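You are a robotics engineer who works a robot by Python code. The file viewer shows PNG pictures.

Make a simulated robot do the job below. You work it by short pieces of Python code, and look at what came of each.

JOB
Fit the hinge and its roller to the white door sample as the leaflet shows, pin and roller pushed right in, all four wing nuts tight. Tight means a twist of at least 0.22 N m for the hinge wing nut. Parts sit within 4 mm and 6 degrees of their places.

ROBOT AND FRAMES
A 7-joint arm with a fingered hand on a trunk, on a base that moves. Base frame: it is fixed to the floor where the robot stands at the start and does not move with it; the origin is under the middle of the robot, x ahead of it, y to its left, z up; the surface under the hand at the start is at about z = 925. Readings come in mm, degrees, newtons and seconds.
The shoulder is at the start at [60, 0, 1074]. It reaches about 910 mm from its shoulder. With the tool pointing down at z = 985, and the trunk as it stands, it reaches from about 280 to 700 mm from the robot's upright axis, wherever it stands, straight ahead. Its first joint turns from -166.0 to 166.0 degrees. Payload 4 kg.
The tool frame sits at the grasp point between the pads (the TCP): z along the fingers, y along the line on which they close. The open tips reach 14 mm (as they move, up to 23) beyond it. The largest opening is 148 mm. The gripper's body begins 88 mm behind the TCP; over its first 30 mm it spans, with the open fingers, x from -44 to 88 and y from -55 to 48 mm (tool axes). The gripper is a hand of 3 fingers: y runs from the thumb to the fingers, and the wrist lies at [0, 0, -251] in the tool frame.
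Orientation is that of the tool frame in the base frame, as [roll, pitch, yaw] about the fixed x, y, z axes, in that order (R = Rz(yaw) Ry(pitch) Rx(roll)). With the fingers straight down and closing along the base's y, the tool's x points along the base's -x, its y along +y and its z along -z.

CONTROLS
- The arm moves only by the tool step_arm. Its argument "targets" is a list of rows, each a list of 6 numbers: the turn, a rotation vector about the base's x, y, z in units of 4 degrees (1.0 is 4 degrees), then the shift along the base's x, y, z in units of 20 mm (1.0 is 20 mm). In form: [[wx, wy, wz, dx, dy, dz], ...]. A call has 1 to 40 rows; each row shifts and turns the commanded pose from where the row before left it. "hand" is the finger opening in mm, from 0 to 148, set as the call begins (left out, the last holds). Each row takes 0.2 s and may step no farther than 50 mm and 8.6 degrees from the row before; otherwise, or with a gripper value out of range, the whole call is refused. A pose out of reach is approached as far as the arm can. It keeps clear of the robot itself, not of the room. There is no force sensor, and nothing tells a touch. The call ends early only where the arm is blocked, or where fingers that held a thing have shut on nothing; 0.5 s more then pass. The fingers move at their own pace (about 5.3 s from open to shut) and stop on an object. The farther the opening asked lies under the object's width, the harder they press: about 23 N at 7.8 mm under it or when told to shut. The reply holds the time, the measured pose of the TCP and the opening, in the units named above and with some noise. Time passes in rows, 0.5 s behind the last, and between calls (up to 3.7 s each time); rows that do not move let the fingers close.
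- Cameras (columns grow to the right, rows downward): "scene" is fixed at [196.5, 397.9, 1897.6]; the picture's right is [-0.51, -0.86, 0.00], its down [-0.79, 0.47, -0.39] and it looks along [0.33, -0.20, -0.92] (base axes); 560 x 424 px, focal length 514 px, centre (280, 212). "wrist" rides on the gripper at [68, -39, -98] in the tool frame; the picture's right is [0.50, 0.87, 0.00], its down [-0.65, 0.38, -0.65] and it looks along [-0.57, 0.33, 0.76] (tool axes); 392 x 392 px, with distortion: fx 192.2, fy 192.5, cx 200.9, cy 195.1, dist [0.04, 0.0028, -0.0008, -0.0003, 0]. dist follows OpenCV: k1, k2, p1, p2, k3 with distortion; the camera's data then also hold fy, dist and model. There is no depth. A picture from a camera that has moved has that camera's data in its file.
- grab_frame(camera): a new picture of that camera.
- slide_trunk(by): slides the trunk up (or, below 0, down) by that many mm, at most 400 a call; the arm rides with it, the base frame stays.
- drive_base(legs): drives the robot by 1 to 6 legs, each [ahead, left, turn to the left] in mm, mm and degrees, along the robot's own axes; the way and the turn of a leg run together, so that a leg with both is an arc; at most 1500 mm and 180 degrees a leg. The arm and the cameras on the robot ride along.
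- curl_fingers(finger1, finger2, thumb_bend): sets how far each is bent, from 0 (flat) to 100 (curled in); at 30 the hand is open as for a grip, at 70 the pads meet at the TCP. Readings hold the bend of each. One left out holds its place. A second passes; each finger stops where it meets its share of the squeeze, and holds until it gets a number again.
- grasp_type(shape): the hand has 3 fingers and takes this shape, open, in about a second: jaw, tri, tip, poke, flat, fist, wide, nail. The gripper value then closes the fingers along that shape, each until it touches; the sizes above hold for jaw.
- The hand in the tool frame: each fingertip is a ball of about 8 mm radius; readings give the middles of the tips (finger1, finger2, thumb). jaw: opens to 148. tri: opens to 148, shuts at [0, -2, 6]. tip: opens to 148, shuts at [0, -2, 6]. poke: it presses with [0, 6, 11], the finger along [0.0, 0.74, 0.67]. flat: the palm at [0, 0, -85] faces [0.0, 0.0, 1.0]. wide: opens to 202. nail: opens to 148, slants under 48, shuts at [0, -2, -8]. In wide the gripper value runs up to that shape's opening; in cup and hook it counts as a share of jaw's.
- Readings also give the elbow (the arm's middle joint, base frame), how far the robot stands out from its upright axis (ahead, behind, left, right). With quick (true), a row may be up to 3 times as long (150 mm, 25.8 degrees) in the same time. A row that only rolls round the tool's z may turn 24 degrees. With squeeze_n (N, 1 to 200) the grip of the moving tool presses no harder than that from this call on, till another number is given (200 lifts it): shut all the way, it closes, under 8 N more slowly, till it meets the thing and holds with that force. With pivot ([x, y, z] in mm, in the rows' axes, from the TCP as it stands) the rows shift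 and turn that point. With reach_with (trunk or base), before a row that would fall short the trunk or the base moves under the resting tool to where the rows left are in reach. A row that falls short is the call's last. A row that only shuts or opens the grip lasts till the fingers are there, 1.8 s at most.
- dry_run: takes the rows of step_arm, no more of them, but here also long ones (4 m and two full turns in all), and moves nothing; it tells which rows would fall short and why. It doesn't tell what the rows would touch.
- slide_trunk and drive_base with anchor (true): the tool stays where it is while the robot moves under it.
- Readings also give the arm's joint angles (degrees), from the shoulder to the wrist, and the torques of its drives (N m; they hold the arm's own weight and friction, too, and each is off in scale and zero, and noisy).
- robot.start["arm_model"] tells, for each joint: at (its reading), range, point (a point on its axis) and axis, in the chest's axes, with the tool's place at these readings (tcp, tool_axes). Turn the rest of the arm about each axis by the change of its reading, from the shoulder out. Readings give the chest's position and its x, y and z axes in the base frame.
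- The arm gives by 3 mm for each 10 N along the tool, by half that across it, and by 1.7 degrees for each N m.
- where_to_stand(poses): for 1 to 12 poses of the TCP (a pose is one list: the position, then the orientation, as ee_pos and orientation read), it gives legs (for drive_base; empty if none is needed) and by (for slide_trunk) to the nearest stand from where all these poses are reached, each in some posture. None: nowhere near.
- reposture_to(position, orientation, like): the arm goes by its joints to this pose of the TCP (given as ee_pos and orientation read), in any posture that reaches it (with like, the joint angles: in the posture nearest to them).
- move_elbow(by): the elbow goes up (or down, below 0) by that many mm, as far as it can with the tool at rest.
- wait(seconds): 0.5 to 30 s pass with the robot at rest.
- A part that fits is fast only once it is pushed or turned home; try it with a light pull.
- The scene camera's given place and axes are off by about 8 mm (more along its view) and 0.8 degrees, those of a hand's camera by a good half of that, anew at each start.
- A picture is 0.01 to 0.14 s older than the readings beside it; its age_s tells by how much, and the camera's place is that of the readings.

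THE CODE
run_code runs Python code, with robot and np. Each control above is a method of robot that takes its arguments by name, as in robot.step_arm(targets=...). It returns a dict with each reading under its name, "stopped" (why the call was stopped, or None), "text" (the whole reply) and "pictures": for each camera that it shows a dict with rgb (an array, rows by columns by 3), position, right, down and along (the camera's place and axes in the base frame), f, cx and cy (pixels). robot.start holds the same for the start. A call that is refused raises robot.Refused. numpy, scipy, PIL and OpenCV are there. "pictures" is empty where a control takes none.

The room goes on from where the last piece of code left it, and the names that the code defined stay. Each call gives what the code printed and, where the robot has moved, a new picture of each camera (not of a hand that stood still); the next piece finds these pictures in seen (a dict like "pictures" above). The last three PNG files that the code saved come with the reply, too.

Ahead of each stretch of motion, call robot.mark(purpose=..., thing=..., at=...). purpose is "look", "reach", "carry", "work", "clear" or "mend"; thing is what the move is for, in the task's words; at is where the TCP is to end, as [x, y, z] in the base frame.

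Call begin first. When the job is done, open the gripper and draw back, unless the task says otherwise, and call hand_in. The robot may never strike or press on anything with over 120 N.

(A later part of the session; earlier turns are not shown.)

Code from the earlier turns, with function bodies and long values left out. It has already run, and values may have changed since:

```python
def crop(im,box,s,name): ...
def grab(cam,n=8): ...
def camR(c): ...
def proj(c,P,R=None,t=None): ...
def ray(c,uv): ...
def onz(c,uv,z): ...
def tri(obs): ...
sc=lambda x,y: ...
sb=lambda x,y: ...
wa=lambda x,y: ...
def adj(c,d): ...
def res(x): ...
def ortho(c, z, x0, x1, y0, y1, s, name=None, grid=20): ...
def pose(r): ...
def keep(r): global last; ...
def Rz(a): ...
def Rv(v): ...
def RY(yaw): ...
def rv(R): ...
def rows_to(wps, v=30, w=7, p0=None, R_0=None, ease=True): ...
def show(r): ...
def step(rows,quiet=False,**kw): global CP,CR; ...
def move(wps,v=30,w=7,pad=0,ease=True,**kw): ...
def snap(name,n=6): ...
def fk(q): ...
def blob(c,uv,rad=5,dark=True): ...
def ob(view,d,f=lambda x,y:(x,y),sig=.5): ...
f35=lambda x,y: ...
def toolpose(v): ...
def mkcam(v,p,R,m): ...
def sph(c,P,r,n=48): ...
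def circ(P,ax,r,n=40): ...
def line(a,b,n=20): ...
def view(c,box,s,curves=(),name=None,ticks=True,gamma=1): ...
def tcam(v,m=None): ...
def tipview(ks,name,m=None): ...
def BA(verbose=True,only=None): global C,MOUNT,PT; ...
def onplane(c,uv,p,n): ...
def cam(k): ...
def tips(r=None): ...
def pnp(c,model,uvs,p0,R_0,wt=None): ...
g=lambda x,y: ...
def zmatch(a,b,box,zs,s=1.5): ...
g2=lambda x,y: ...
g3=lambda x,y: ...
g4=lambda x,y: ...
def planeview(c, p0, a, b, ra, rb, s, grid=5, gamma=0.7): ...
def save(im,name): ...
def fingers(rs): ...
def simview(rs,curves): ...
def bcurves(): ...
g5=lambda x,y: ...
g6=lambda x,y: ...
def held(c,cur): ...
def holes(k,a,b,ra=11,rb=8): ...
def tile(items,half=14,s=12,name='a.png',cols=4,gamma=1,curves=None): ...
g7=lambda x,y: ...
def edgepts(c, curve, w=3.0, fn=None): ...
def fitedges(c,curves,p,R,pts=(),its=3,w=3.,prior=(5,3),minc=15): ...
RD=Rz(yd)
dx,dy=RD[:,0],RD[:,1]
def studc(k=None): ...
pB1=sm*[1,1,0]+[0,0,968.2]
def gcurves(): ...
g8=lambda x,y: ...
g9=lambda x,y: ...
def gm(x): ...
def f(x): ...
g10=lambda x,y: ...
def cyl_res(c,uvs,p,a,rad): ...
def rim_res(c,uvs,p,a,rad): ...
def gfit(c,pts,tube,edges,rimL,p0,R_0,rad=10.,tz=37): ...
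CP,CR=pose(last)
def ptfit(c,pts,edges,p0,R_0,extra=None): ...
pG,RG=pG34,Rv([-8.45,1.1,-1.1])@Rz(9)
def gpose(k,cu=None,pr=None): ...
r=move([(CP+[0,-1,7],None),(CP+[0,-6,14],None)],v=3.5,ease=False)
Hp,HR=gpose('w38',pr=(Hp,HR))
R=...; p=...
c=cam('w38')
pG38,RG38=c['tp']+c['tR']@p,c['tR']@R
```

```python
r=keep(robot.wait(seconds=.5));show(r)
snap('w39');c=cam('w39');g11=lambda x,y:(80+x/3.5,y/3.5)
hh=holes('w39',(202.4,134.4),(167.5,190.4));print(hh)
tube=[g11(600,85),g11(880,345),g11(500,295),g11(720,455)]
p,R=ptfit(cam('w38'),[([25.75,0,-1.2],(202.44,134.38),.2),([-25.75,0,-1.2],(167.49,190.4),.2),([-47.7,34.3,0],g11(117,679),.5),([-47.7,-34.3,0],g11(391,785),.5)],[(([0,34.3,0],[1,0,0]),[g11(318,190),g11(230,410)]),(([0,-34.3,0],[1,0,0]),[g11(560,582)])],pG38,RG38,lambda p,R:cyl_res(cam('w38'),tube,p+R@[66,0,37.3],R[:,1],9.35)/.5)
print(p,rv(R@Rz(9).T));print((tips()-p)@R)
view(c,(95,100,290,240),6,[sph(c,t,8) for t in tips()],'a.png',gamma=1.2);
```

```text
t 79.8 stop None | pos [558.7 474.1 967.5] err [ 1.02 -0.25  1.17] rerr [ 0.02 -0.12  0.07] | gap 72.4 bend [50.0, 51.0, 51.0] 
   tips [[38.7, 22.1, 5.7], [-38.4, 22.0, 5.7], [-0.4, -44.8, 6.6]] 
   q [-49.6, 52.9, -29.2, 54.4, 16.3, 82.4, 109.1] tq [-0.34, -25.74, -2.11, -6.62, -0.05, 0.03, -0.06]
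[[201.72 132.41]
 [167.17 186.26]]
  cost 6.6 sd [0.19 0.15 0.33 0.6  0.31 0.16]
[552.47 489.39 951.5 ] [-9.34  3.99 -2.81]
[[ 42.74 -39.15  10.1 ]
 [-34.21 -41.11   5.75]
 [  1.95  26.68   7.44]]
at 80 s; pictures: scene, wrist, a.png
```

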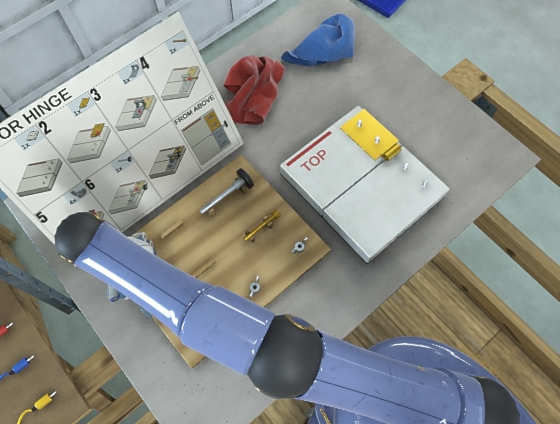

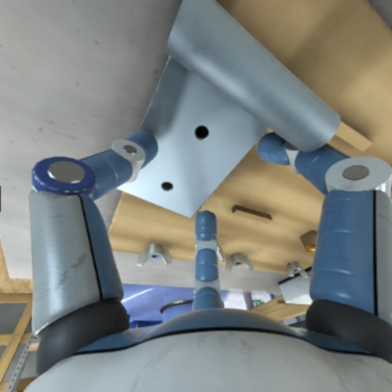

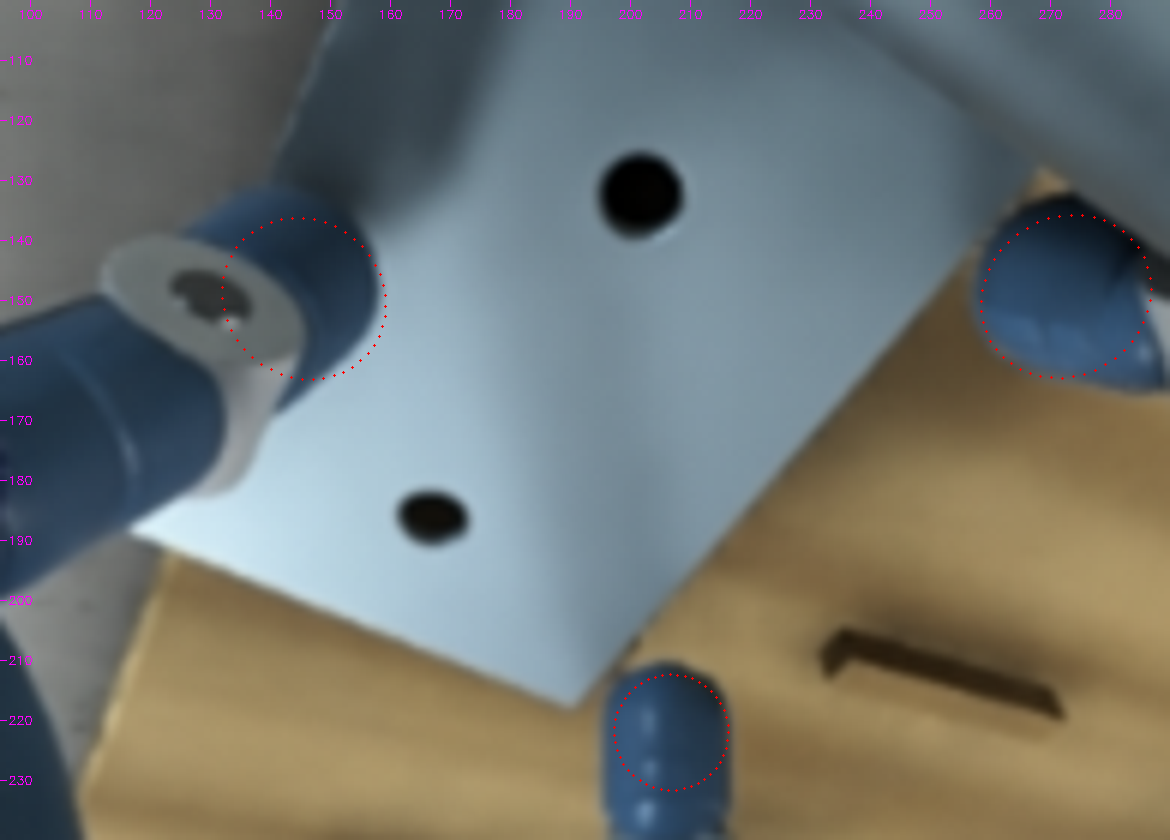

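```python
gec2=[line([48,34.3,0],[22,34.3,0],12),line([-47.7,28,0],[-47.7,-26,0],20),line([20,-34.3,0],[-15,-34.3,0],20)]
p,R=gpose('w39',cu=gec2);pG,RG=c['tp']+c['tR']@p,c['tR']@R
RG=Rv((rv(RG@Rz(9).T)+[-8.5,1.1,rv(RG@Rz(9).T)[2]])/2)@Rz(9)
RP=RG@Rv([-1.2,-2.4,0]);RtG=RP@RY(180);G=pG+RG@[21,-14.8,-2.2]+6*RP[:,2]
robot.mark(purpose='mend',thing='grey hinge leaf',at=G.tolist())
r=step([[0,0,0,0,0,.03]]*4+rows_to([(G+RG[:,2]*13-RG[:,1]*.7,RtG),(G,None)],v=6,p0=CP+[0,0,2.4])+[[0]*6],hand=107,squeeze_n=200)
snap('w40');print((tips()-pG)@RG)
gec3=[line([-15,34.3,0],[-44,34.3,0],10),line([-47.7,31,0],[-47.7,-28,0],20),line([26,-34.3,0],[-8,-34.3,0],15),line([-38,-34.3,0],[-45,-34.3,0],4)]
Hp,HR=gpose('w40',gec3);print((np.array(r['fingertips'])-Hp)@HR)
c=cam('w40');view(c,(80,20,380,290),3.5,held(c,gcurves()[:6])+[sph(c,t,8) for t in tips()],'a.png');
```

```text
w39 [201.72 132.41 167.17 186.26] [ -4.14 -17.77  16.65] [ 0.86 -0.24  1.92] 0.1 base [552.1  489.72 947.98] [-7.61  1.19 -3.05]
t 83.5 stop None | pos [575.7 478.3 953.5] err [1.33 0.41 0.55] rerr [0.21 0.22 0.15] | gap 105.2 bend [41.0, 41.0, 42.0] 
   tips [[53.3, 30.0, 5.9], [-52.6, 31.2, 5.8], [0.3, -61.8, 6.0]] 
   q [-49.0, 55.9, -29.6, 51.3, 16.3, 81.0, 111.3] tq [-0.39, -27.02, -2.22, -6.34, -0.09, -0.04, -0.04]
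[[ 75.67 -44.39   1.11]
 [-30.15 -45.96  -2.88]
 [ 22.45  47.21  -2.61]]
w40 [192.91 166.35 161.92 215.58] [-22.34 -13.11   3.55] [ 1.21 -2.44  0.3 ] 0.02 base [551.55 489.2  947.4 ] [-7.83  1.36 -3.3 ]
[[ 75.88 -42.72   1.78]
 [-29.92 -44.52  -2.6 ]
 [ 22.49  48.76  -2.52]]
at 83 s; pictures: scene, wrist, a.png
```

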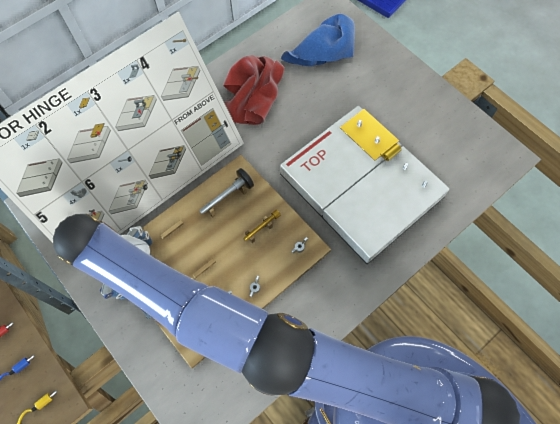

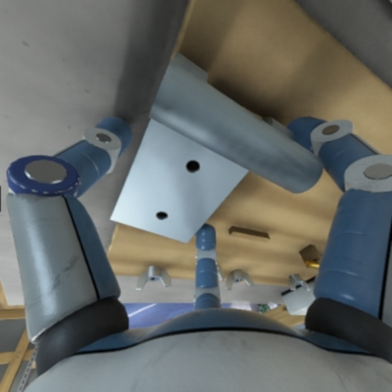

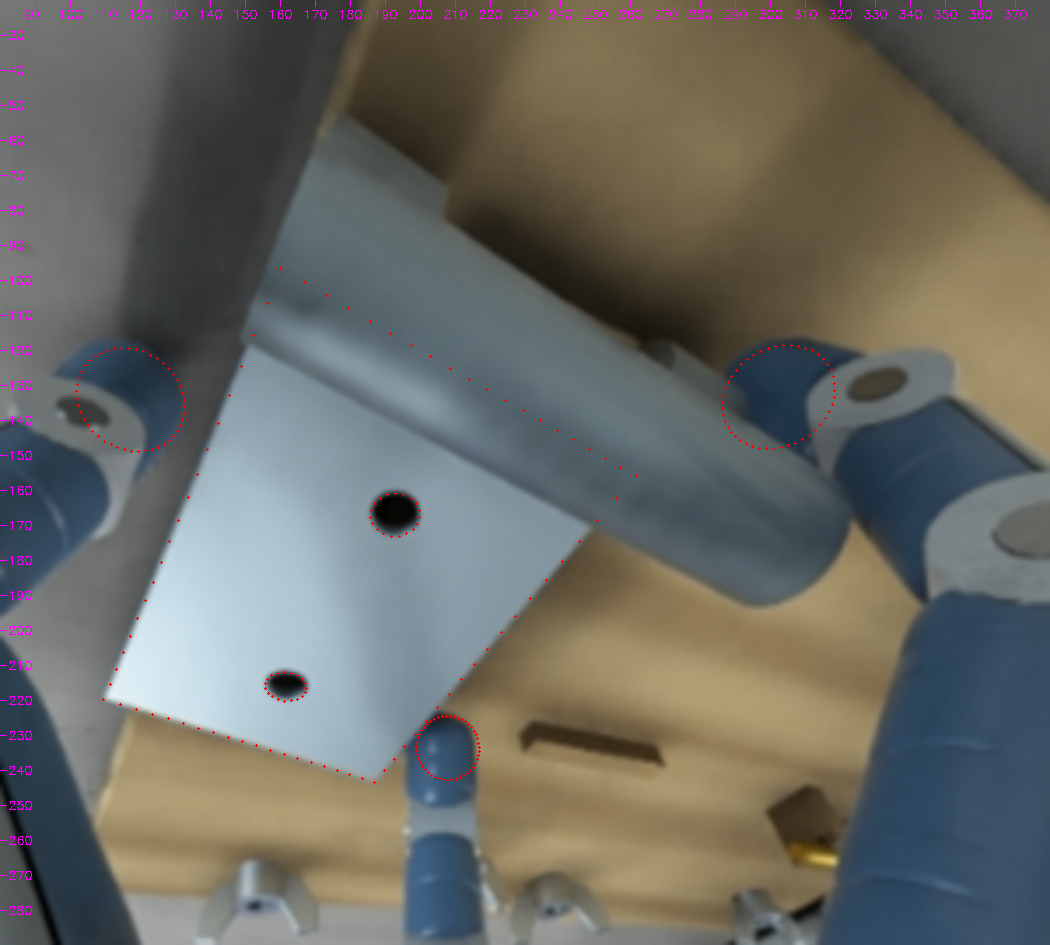

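```python
d=RG@[-1.8,-1.8,0]
r=step([[0,0,0]+list(d/20)]+[[0]*6]*6,hand=70,squeeze_n=7.8)
snap('w41');Hp,HR=gpose('w41',gec3,(Hp+[1.8,-2.5,0],HR));print((np.array(r['fingertips'])-Hp)@HR)
if not r['stopped'] and r['finger_gap']>82:
    r=step([[0]*6]*3,squeeze_n=14)
    snap('w42');Hp,HR=gpose('w42',gec3,(Hp,HR));print((np.array(r['fingertips'])-Hp)@HR)
    save(np.hstack([view(cam(k),(90,40,370,270),2.8,held(cam(k),gcurves()[:6])) for k in('w41','w42')]),'a.png')
```

```text
t 84.9 stop None | pos [572.4 476.1 954.1] err [-0.37  0.17  0.83] rerr [0.21 0.22 0.15] | gap 84.0 bend [50.0, 50.0, 45.0] 
   tips [[35.9, 24.9, 6.9], [-37.2, 25.6, 5.5], [-0.3, -55.5, 5.8]] 
   q [-49.3, 55.1, -29.6, 52.8, 16.1, 80.3, 111.0] tq [-0.68, -26.61, -2.0, -6.17, 0.03, 0.01, -0.06]
w41 [191.18 162.34 160.27 212.92] [-20.35 -15.39   3.74] [ 1.14 -2.52  0.08] 0.07 base [551.   489.36 947.05] [-7.9   1.49 -3.05]
[[ 56.38 -40.24   0.12]
 [-16.71 -41.05  -1.68]
 [ 20.08  40.09  -1.98]]
t 86.1 stop None | pos [571.4 476.9 954.9] err [-1.37  0.97  1.63] rerr [ 0.2   0.32 -0.15] | gap 75.4 bend [56.0, 56.0, 45.0] 
   tips [[25.9, 22.9, 4.3], [-26.7, 22.6, 4.2], [-0.3, -55.3, 5.9]] 
   q [-49.2, 55.2, -29.6, 52.3, 16.3, 80.8, 111.3] tq [-0.15, -22.68, -2.25, -4.84, -0.45, -0.38, -0.13]
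w42 [191.67 160.44 161.39 210.34] [-19.75 -15.22   5.69] [ 4.91 -1.36 -0.14] 0.08 base [550.94 489.88 946.83] [-4.03  0.9  -3.  ]
[[ 45.47 -37.93   5.74]
 [ -7.11 -37.55   4.56]
 [ 19.59  39.88  -3.18]]
at 86 s; pictures: scene, wrist, a.png
```

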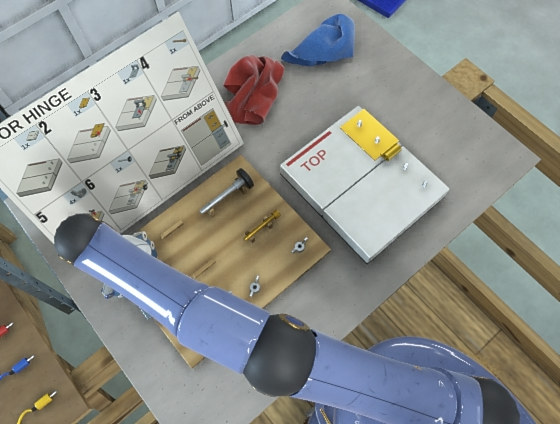

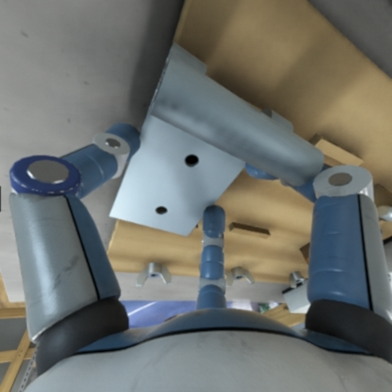

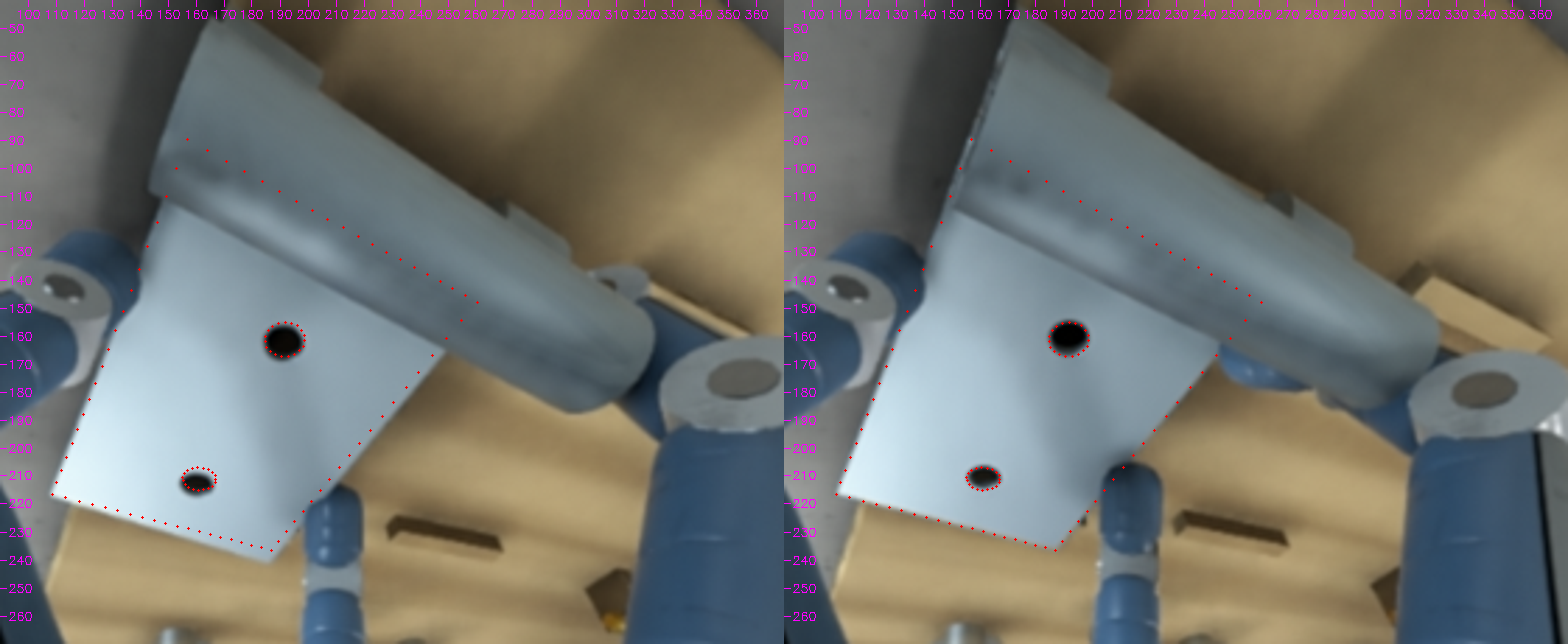

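```python
for k,uvs in (('w30',[g8(320,778),g8(393,595)]),('w40',[g2(0,0)]),):
    if k=='w30': print([(onz(cam(k),uv,937.5)-pG)@RG for uv in uvs])
print([(onz(cam('w40'),(80+x/3.5,20+y/3.5),937.5)-pG)@RG for x,y in ((366,10),(322,130),(132,720),(97,825))])
pG=np.array([551.1,489.6,947.3]);RG=Rv([-7.9,1.35,-3.1])@Rz(9)
RP=RG@Rv([0,1.3,0]);RtG=RP@RY(150);G=pG+RG@[-6.0,0,-2.2]+6*RP[:,2]
robot.mark(purpose='mend',thing='grey hinge leaf',at=G.tolist())
r=step([[0,0,0,0,0,.05]]*4+rows_to([(CP+[0,0,15],CR),(G+RG[:,2]*17,RtG)],v=10,p0=CP+[0,0,4])+[[0]*6],hand=100,squeeze_n=200)
snap('w43');print((tips()-pG)@RG)
gec4=[line([5,34.3,0],[-44,34.3,0],15),line([-47.7,31,0],[-47.7,14,0],8),line([-47.7,-14,0],[-47.7,-31,0],8),line([5,-34.3,0],[-44,-34.3,0],15)]
Hp,HR=gpose('w43',gec4);print((np.array(r['fingertips'])-Hp)@HR)
c=cam('w43');view(c,(60,0,360,270),3.5,held(c,gcurves()[:6])+[sph(c,t,8) for t in tips()],'a.png');
```

```text
[array([-164.73,   19.11,  -14.28]), array([-63.06,  28.11,  -9.14])]
[array([83.8 , 35.25, -2.53]), array([70.79, 35.2 , -3.03]), array([-63.92,  26.43,  -9.4 ]), array([-117.8 ,   22.74,  -11.98])]
t 88.9 stop None | pos [546.4 492.2 968.3] err [0.56 0.34 0.16] rerr [-0.18 -0.07 -0.16] | gap 100.9 bend [43.0, 43.0, 42.0] 
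   tips [[50.2, 28.7, 4.7], [-51.8, 29.3, 6.1], [-0.9, -57.9, 6.4]] 
   q [-52.1, 55.2, -33.7, 51.2, 21.5, 86.1, 141.3] tq [-0.29, -25.95, -2.44, -6.21, -0.02, 0.08, -0.06]
[[ 23.59 -49.8   15.84]
 [-64.9    0.95  16.24]
 [ 22.9   50.74  13.84]]
w43 [207.14 123.25 206.23 185.75] [ 4.74 -2.92 21.28] [ -0.05   0.77 -30.27] 0.06 base [551.34 490.22 947.33] [-8.37  1.81 -3.07]
[[ 23.53 -50.29  16.07]
 [-64.88   0.61  16.  ]
 [ 23.03  50.27  14.81]]
at 89 s; pictures: scene, wrist, a.png
```

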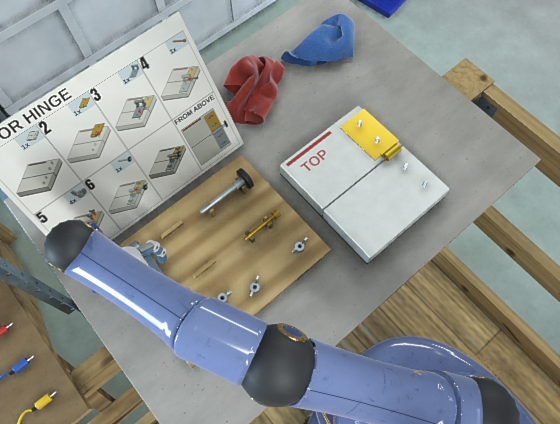

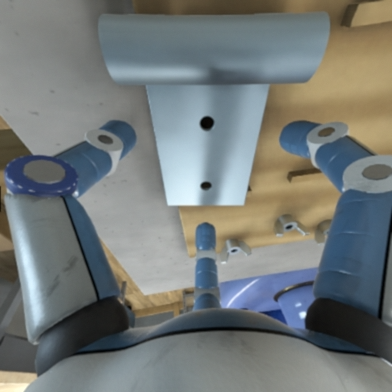

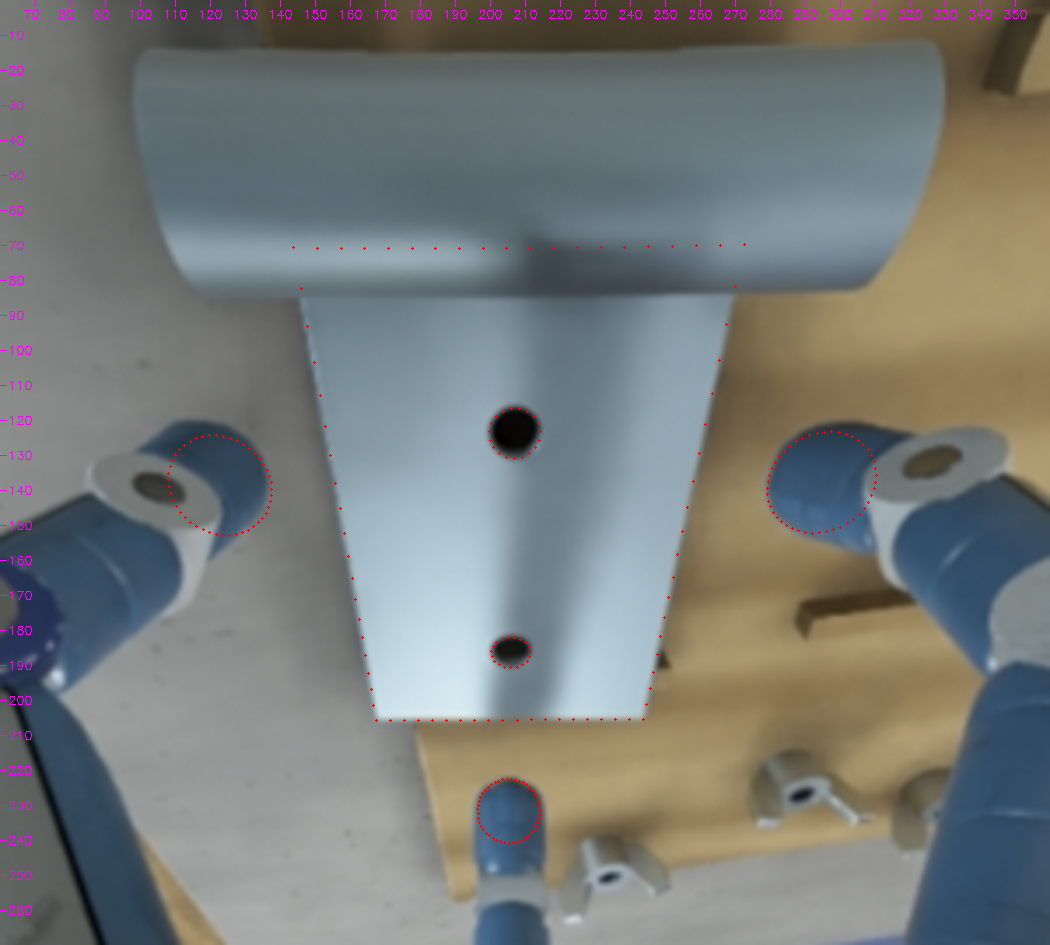

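```python
pG=np.array([551.3,490.1,947.3]);RG=Rv([-8.15,1.6,-3.07])@Rz(9)
RP=RG@Rv([0,1.9,0]);RtG=RP@RY(150);G=pG+RG@[-7.0,0,-2.7]+6*RP[:,2]
r=move([(G,RtG)],v=6,pad=1,hand=93)
snap('w44');Hp,HR=gpose('w44',gec4);print((np.array(r['fingertips'])-Hp)@HR)
r=step([[0]*6]*7,hand=70,squeeze_n=7.8)
snap('w45');Hp,HR=gpose('w45',gec4,(Hp,HR));print((np.array(r['fingertips'])-Hp)@HR)
save(np.hstack([view(cam(k),(90,40,330,260),3.2,held(cam(k),gcurves()[:6])) for k in('w44','w45')]),'a.png')
```

```text
t 90.5 stop None | pos [544.8 489.2 950. ] err [ 0.16 -0.68 -0.87] rerr [-0.14 -0.03 -0.09] | gap 91.8 bend [46.0, 45.0, 45.0] 
   tips [[45.7, 26.6, 6.4], [-47.0, 26.3, 6.1], [0.0, -54.9, 6.3]] 
   q [-52.0, 56.1, -33.2, 52.7, 21.8, 84.5, 140.8] tq [-0.49, -27.18, -2.48, -5.99, -0.08, 0.0, -0.06]
w44 [210.1  134.87 208.09 199.57] [ 5.56 -2.08  3.55] [  0.53   1.42 -30.15] 0.09 base [551.69 489.46 946.29] [-8.12  1.96 -3.09]
[[ 20.22 -44.97  -3.27]
 [-59.75   1.86  -1.  ]
 [ 21.64  48.46  -3.43]]
t 92.7 stop None | pos [545.7 489.  952. ] err [ 1.06 -0.88  1.13] rerr [-0.19  0.1  -0.09] | gap 77.1 bend [49.0, 49.0, 50.0] 
   tips [[39.1, 25.0, 6.0], [-41.9, 24.0, 5.9], [-0.6, -46.2, 5.9]] 
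   q [-52.0, 56.1, -33.2, 52.7, 21.8, 84.7, 140.8] tq [0.33, -26.37, -2.85, -6.6, -0.28, -0.76, -0.05]
w45 [209.9  132.11 208.04 197.93] [ 6.78 -2.99  3.86] [  0.59   1.63 -30.11] 0.08 base [552.25 489.74 947.52] [-8.13  1.87 -3.11]
[[ 13.85 -40.43  -2.46]
 [-55.69   1.07  -0.38]
 [ 15.22  41.08  -2.6 ]]
at 93 s; pictures: scene, wrist, a.png
```

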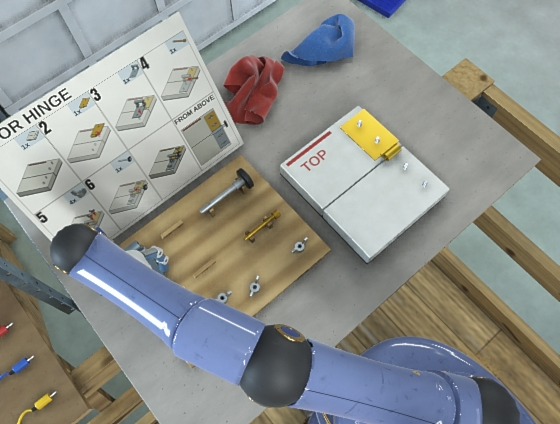

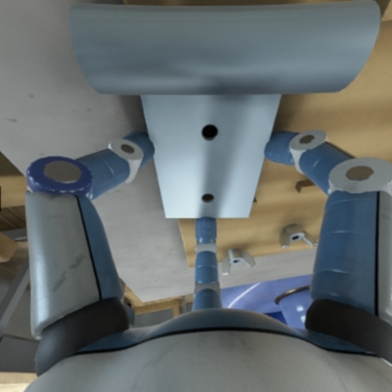

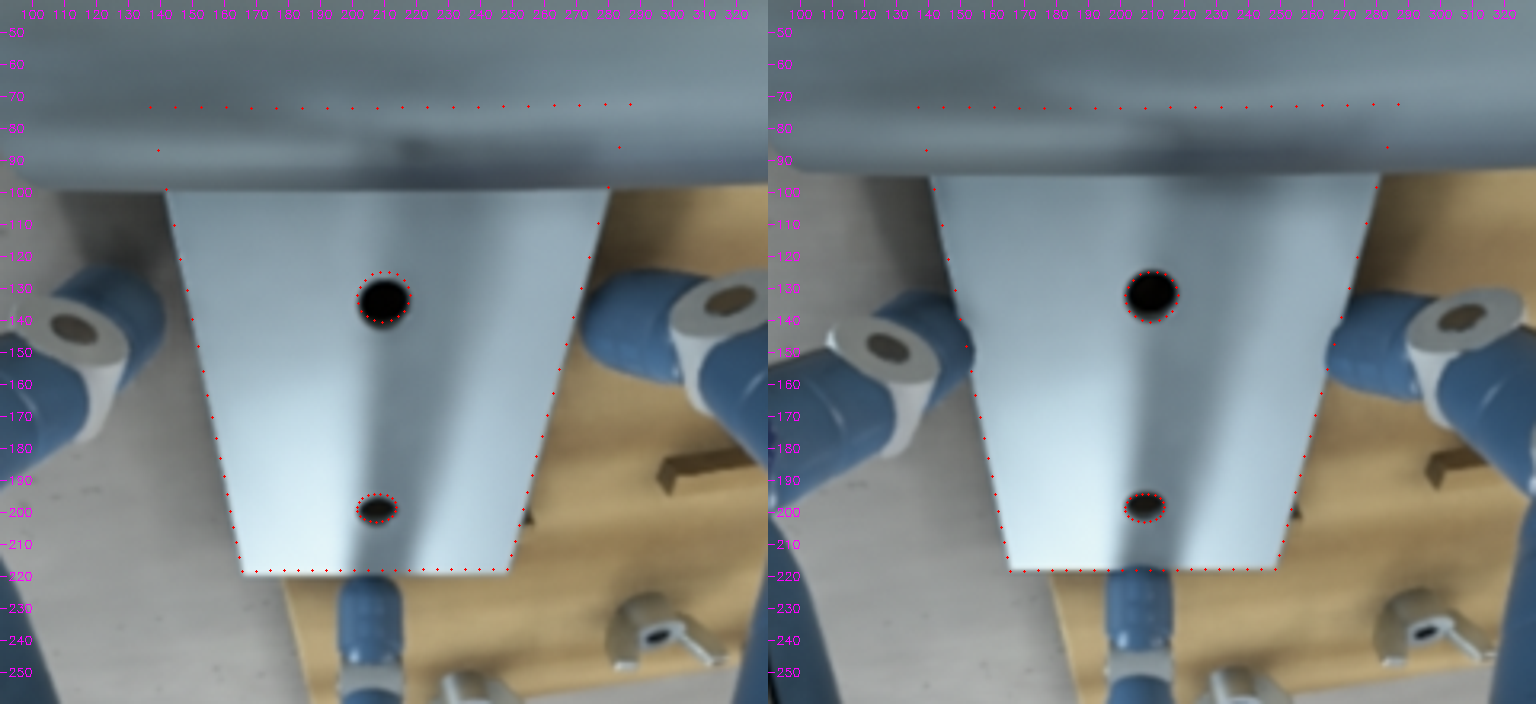

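```python
r=step([[0]*6]*3,squeeze_n=13)
snap('w46');Hp,HR=gpose('w46',gec4,(Hp,HR));print((np.array(r['fingertips'])-Hp)@HR)
save(np.hstack([view(cam(k),(90,40,330,260),3.2) for k in('w45','w46')]),'a.png')
```

```text
t 93.8 stop None | pos [542.5 490.5 951.9] err [-2.14  0.62  1.03] rerr [-0.11  0.5   0.01] | gap 73.8 bend [49.0, 52.0, 50.0] 
   tips [[38.7, 25.4, 5.7], [-36.1, 21.5, 4.9], [0.0, -45.1, 5.6]] 
   q [-51.8, 56.3, -33.0, 52.1, 21.9, 85.5, 140.8] tq [1.19, -24.4, -3.14, -6.8, -0.49, -1.27, 0.01]
w46 [210.3  129.28 207.24 195.58] [ 7.9  -3.77  4.67] [  0.84   1.91 -29.36] 0.09 base [551.32 490.06 946.26] [-7.98  1.92 -3.65]
[[ 12.5  -40.53  -1.25]
 [-50.71  -0.44   1.58]
 [ 13.34  39.89  -1.63]]
at 94 s; pictures: scene, wrist, a.png
```

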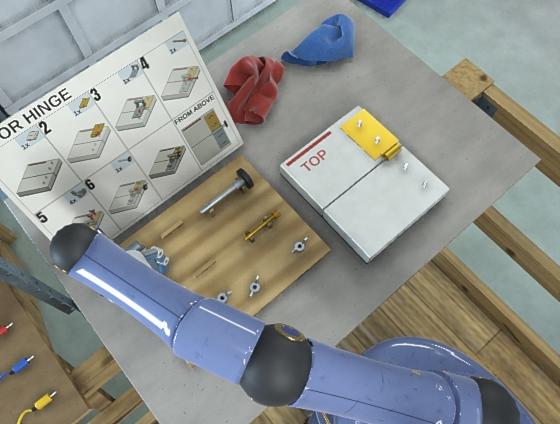

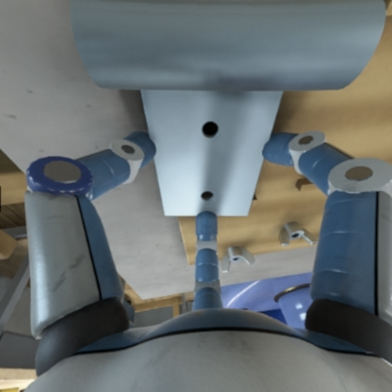

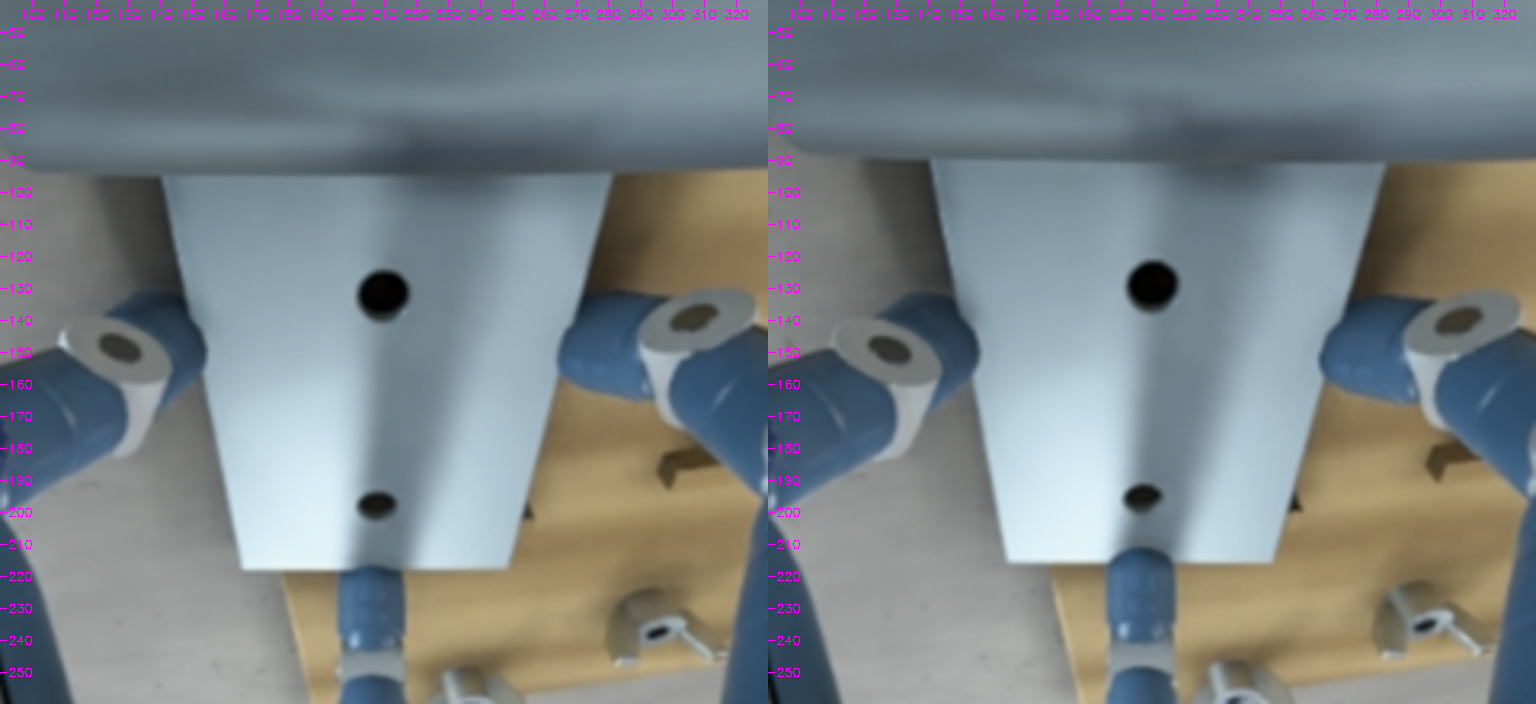

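```python
robot.mark(purpose='carry',thing='grey hinge leaf',at=(CP+[0,0,8]).tolist())
r=move([(CP+[-1,0,8],None)],v=2.7,ease=False)
snap('w47');Hp,HR=gpose('w47',gec4,(Hp,HR));print((np.array(r['fingertips'])-Hp)@HR)
r=keep(robot.wait(seconds=1.5));show(r)
snap('w48');Hp,HR=gpose('w48',gec4,(Hp,HR));print((np.array(r['fingertips'])-Hp)@HR)
save(np.hstack([view(cam(k),(90,40,330,260),3.2) for k in('w47','w48')]),'a.png')
```

```text
t 94.9 stop None | pos [544.5 489.9 957.5] err [ 0.86  0.02 -1.37] rerr [-0.19  0.1   0.01] | gap 73.7 bend [49.0, 54.0, 49.0] 
   tips [[42.1, 20.8, 6.1], [-33.2, 18.0, 5.6], [0.2, -46.8, 6.5]] 
   q [-51.9, 55.6, -33.2, 52.3, 21.6, 85.6, 140.8] tq [-0.04, -28.23, -2.82, -7.5, -0.14, -0.08, -0.04]
w47 [207.9  126.03 207.44 190.3 ] [ 8.84 -4.21  6.67] [  2.98   1.21 -29.82] 0.21 base [553.79 489.54 950.24] [-5.76  2.   -3.41]
[[ 16.45 -38.19   1.72]
 [-47.46   1.72   2.59]
 [ 13.66  41.2   -2.11]]
t 96.4 stop None | pos [544.6 490.1 957.6] err [ 0.96  0.22 -1.27] rerr [0.04 0.11 0.01] | gap 74.1 bend [49.0, 54.0, 49.0] 
   tips [[41.1, 21.8, 6.2], [-33.2, 18.0, 5.6], [0.2, -46.8, 6.5]] 
   q [-51.9, 55.6, -33.2, 52.2, 21.6, 85.6, 140.8] tq [-0.34, -28.87, -2.66, -7.05, -0.16, -0.02, -0.05]
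w48 [207.79 125.14 206.83 189.85] [ 9.39 -5.6   6.84] [  1.64   5.62 -30.75] 0.06 base [554.89 490.85 949.98] [-7.49 -2.06 -2.1 ]
[[ 13.23 -39.77  -0.64]
 [-48.29   1.52   6.13]
 [ 13.15  40.1   -1.06]]
at 96 s; pictures: scene, wrist, a.png
```

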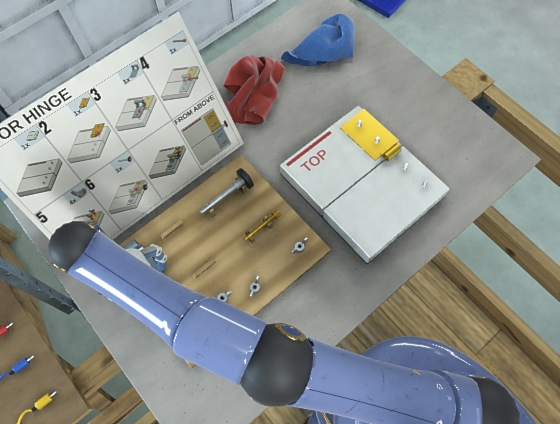

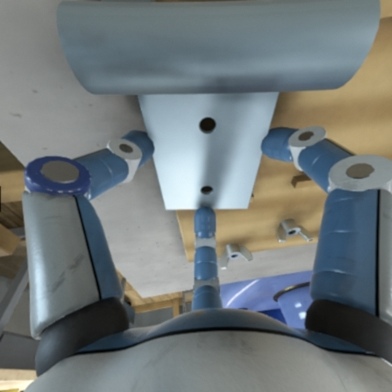

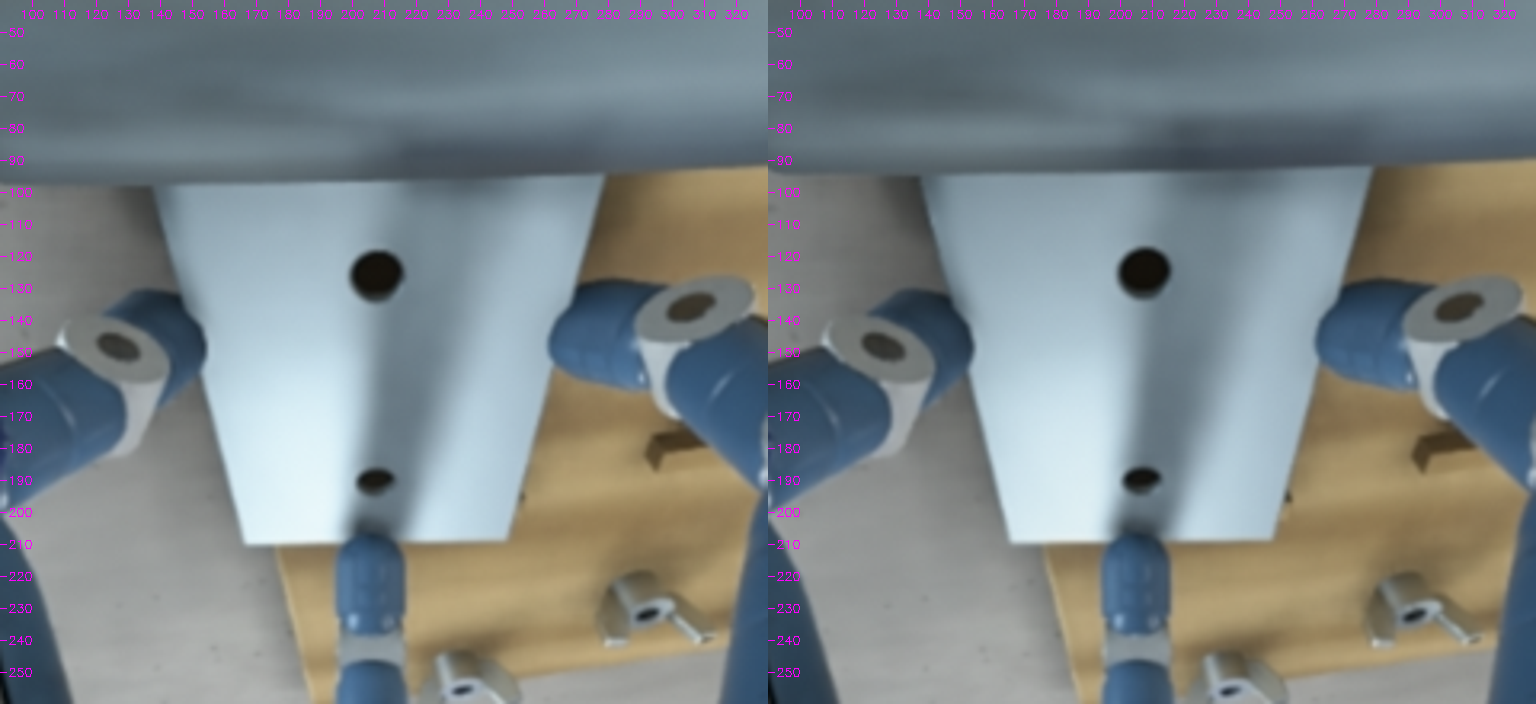

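```python
r=move([(CP+[0,-3,9],None)],v=3,ease=False)
snap('w49');Hp,HR=gpose('w49',gec4,(Hp,HR));print((np.array(r['fingertips'])-Hp)@HR)
r=keep(robot.wait(seconds=1.5));show(r)
snap('w50');Hp,HR=gpose('w50',gec4,(Hp,HR));print((np.array(r['fingertips'])-Hp)@HR)
save(np.hstack([view(cam(k),(90,40,330,260),3.2) for k in('w49','w50')]),'a.png')
```

```text
t 97.5 stop None | pos [543.4 486.1 968.3] err [-0.24 -0.78  0.43] rerr [-0.05  0.15 -0.09] | gap 73.7 bend [49.0, 54.0, 49.0] 
   tips [[41.1, 21.8, 6.2], [-34.3, 18.2, 4.3], [0.2, -46.8, 6.5]] 
   q [-51.7, 54.9, -33.3, 51.9, 21.4, 86.6, 140.6] tq [-0.09, -28.49, -2.73, -7.62, -0.16, 0.03, -0.04]
w49 [208.   125.51 206.7  190.03] [ 9.15 -5.44  7.03] [  1.5    5.71 -30.51] 0.09 base [554.12 487.   960.56] [-7.69 -2.18 -2.35]
[[ 13.69 -39.7   -0.6 ]
 [-48.9    1.71   7.75]
 [ 13.29  40.17  -0.79]]
t 99.0 stop None | pos [543.5 486.2 967.9] err [-0.14 -0.68  0.03] rerr [-0.05  0.15 -0.09] | gap 73.8 bend [49.0, 54.0, 49.0] 
   tips [[41.1, 21.8, 6.2], [-34.3, 18.2, 4.3], [0.2, -46.8, 6.5]] 
   q [-51.7, 54.9, -33.3, 51.8, 21.4, 86.6, 140.7] tq [-0.29, -29.13, -2.77, -7.37, -0.18, -0.01, -0.03]
w50 [207.96 125.81 206.69 190.06] [ 9.   -5.35  7.14] [  1.53   5.91 -30.56] 0.08 base [553.98 487.05 960.12] [-7.7  -2.36 -2.28]
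[[ 13.84 -39.71  -0.57]
 [-48.69   1.75   8.  ]
 [ 13.51  40.16  -0.72]]
at 99 s; pictures: scene, wrist, a.png
```

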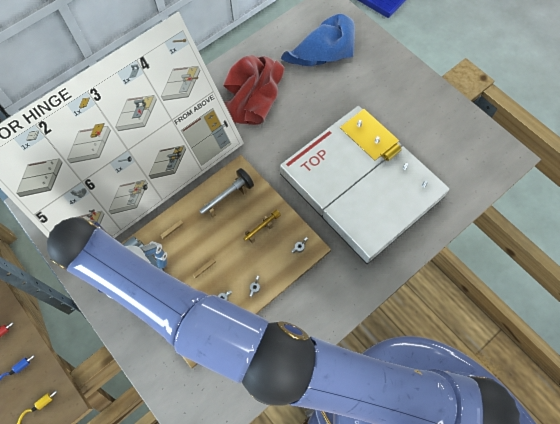

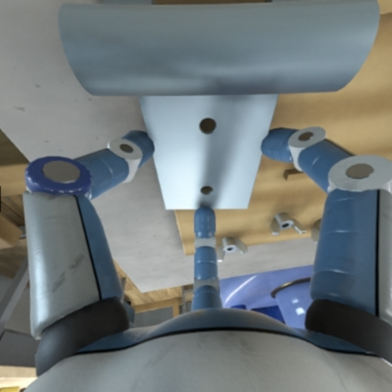

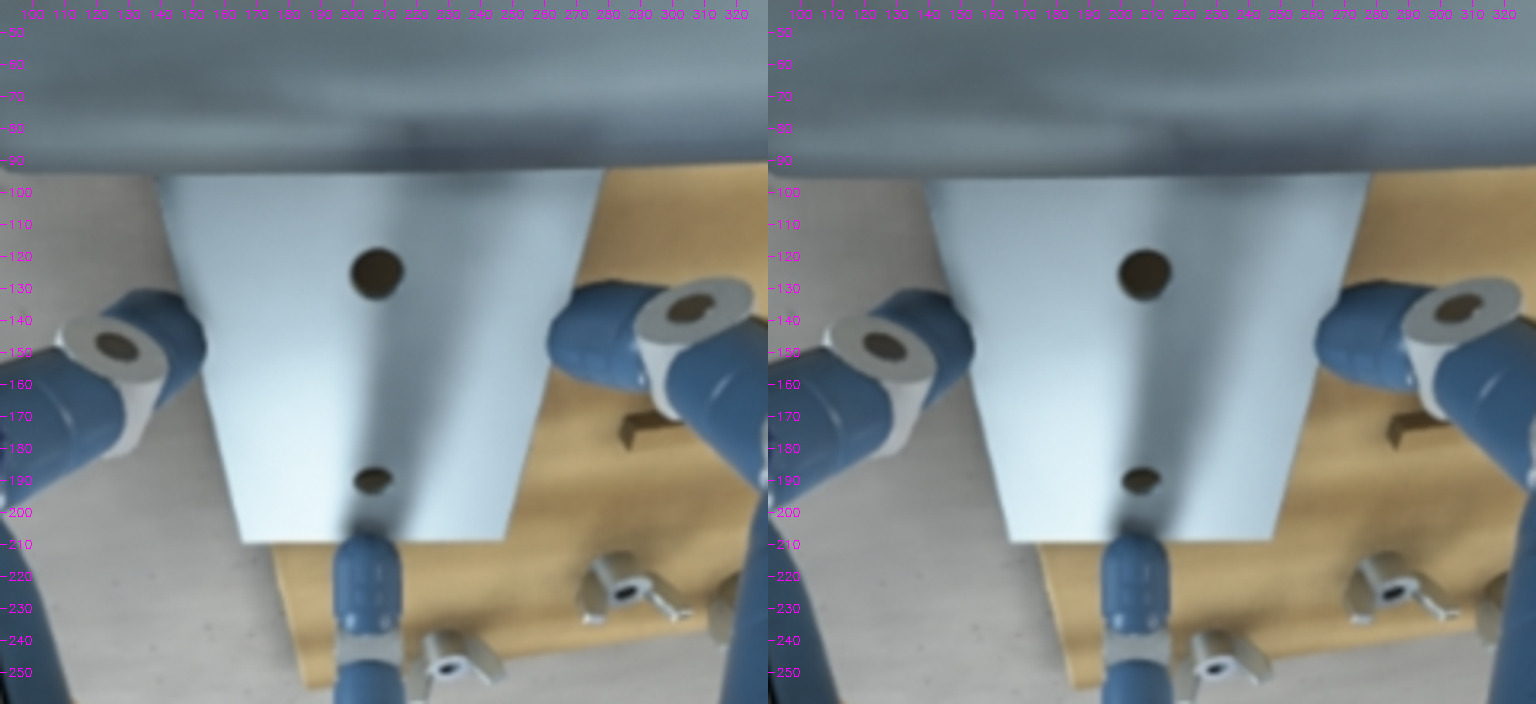

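```python
from scipy.interpolate import PchipInterpolator
def smooth_rows(wps,n,ramp=.3,blend=1.0):
    Ps=[CP]+[np.array(q,float) for q,_ in wps];Rs=[CR]
    for _,Q in wps: Rs.append(Rs[-1] if Q is None else Q)
    T=np.r_[0,np.cumsum([max(np.linalg.norm(b-a),4*np.linalg.norm(rv(B@A.T)),1e-3) for a,b,A,B in zip(Ps[:-1],Ps[1:],Rs[:-1],Rs[1:])])]
    sp=PchipInterpolator(T,np.array(Ps))
    u=(np.arange(n)+.5)/n;ww=np.sin(np.pi/2*np.minimum(1,np.minimum(u,1-u)/ramp));ts=np.cumsum(ww)/ww.sum()*T[-1]
    p,R=CP,CR;rows=[]
    for t in ts:
        i=min(max(np.searchsorted(T,t-1e-9)-1,0),len(T)-2);f=(t-T[i])/(T[i+1]-T[i]);q=sp(min(t,T[-1]));Q=Rv(f*rv(Rs[i+1]@Rs[i].T))@Rs[i]
        rows.append(list(map(float,np.r_[rv(Q@R.T)/4,(q-p)/20])));p,R=q,Q
    return rows
def flow(wps,v=30,w=8,pad=1,ramp=.3,dry=False,**kw):
    for n in range(2,200):
        rows=smooth_rows(wps,n,ramp);a=np.array(rows)
        if np.linalg.norm(a[:,3:],axis=1).max()*20<=v and np.linalg.norm(a[:,:3],axis=1).max()*4<=w: break
    rows+=[[0]*6]*pad
    if dry: print(len(rows),robot.dry_run(targets=rows)['text']); return rows
    return step(rows,**kw)
gm_=(PT['t3']+PT['t4'])/2
Rt=RD@HR.T;T=np.r_[gm_[:2],990]-Rt@Hp;print(T,rv(Rt@RY(-200).T))
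robot.mark(purpose='carry',thing='grey hinge leaf',at=(T-[0,0,15]).tolist())
wps=[([535,465,992],None),([500,380,1008],Rt),(T+75*dy+[0,0,11],None)]
rows=flow(wps,v=24,w=3,dry=True)
```

```text
[461.47 -61.36 998.2 ] [-0.96  5.95 -1.29]
29 every row is in reach
fingertips at the last pose, as now bent (base frame): [[479.0, -23.0, 1001.0], [411.0, 8.0, 1009.0], [466.0, 56.0, 1001.0]]
at 99 s; pictures: scene, wrist
```

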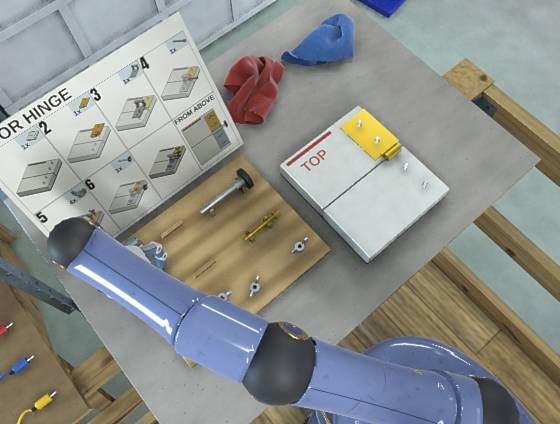

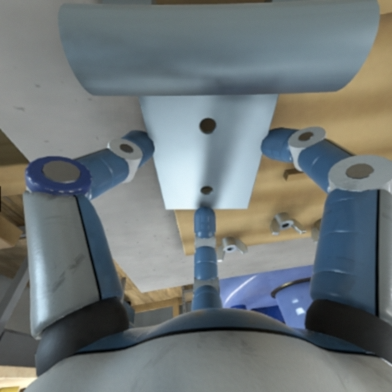

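```python
r=step(rows)
snap('w51');Hp,HR=gpose('w51',gec4,(Hp,HR));print((np.array(r['fingertips'])-Hp)@HR)
c=cam('w51');view(c,(60,0,392,290),3.5,held(c,gcurves()[:6])+studc()+[pB1+cu@RD.T for cu in bcurves()[-2:]],'a.png');
```

```text
t 100.1 stop stopped in row 4: the held thing left the tool; the commanded pose is now the measured one | pos [537.4 468.5 991.6] err [ 88.05 455.85 -17.6 ] rerr [-7.53 -2.72 -2.51] | gap 69.1 bend [52.0, 52.0, 51.0] 
   tips [[36.0, 21.3, 5.6], [-37.8, 20.9, 6.5], [-0.7, -41.7, 5.5]] 
   q [-52.7, 50.1, -34.3, 57.4, 20.0, 85.8, 139.0] tq [-0.07, -24.55, -2.37, -6.47, -0.08, 0.07, -0.02]
time: 100.1
ee_pos: [537.4, 468.5, 991.6]
orientation: [171.1, -0.2, -24.2]
finger_gap: 69.1
shape: jaw
bend: [52.0, 52.0, 51.0]
fingertips: [[36.0, 21.3, 5.6], [-37.8, 20.9, 6.5], [-0.7, -41.7, 5.5]]
joint angles: [-52.7, 50.1, -34.3, 57.4, 20.0, 85.8, 139.0]
joint torques: [-0.07, -24.55, -2.37, -6.47, -0.08, 0.07, -0.02]
elbow: [262.4, 354.7, 1264.2]
joints allow a turn about the tool's z of: [40.0, -340.0]
trunk travel left (down, up): [-509.0, 81.0]
robot x, y, heading: [21.4, 148.3, 0.0]
stands out: [633.0, 307.0, 409.0, 270.0]
chest position: [18.9, 149.3, 1073.3]
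chest axes: [[1.0, 0.0014, 0.0], [-0.0014, 1.0, 0.0], [0.0, 0.0, 1.0]]
stopped in row 4: the held thing left the tool; the commanded pose is now the measured one
w51 [218.16 126.93 207.54 185.53] [ 9.51  2.43 11.42] [  0.33  -0.19 -31.72] 0.34 base [544.5  460.69 979.75] [-7.94  3.51 -1.55]
[[ 12.6  -29.94   6.04]
 [-49.96   9.19   4.79]
 [ 14.51  42.94   5.67]]
at 100 s; pictures: scene, wrist, a.png
```

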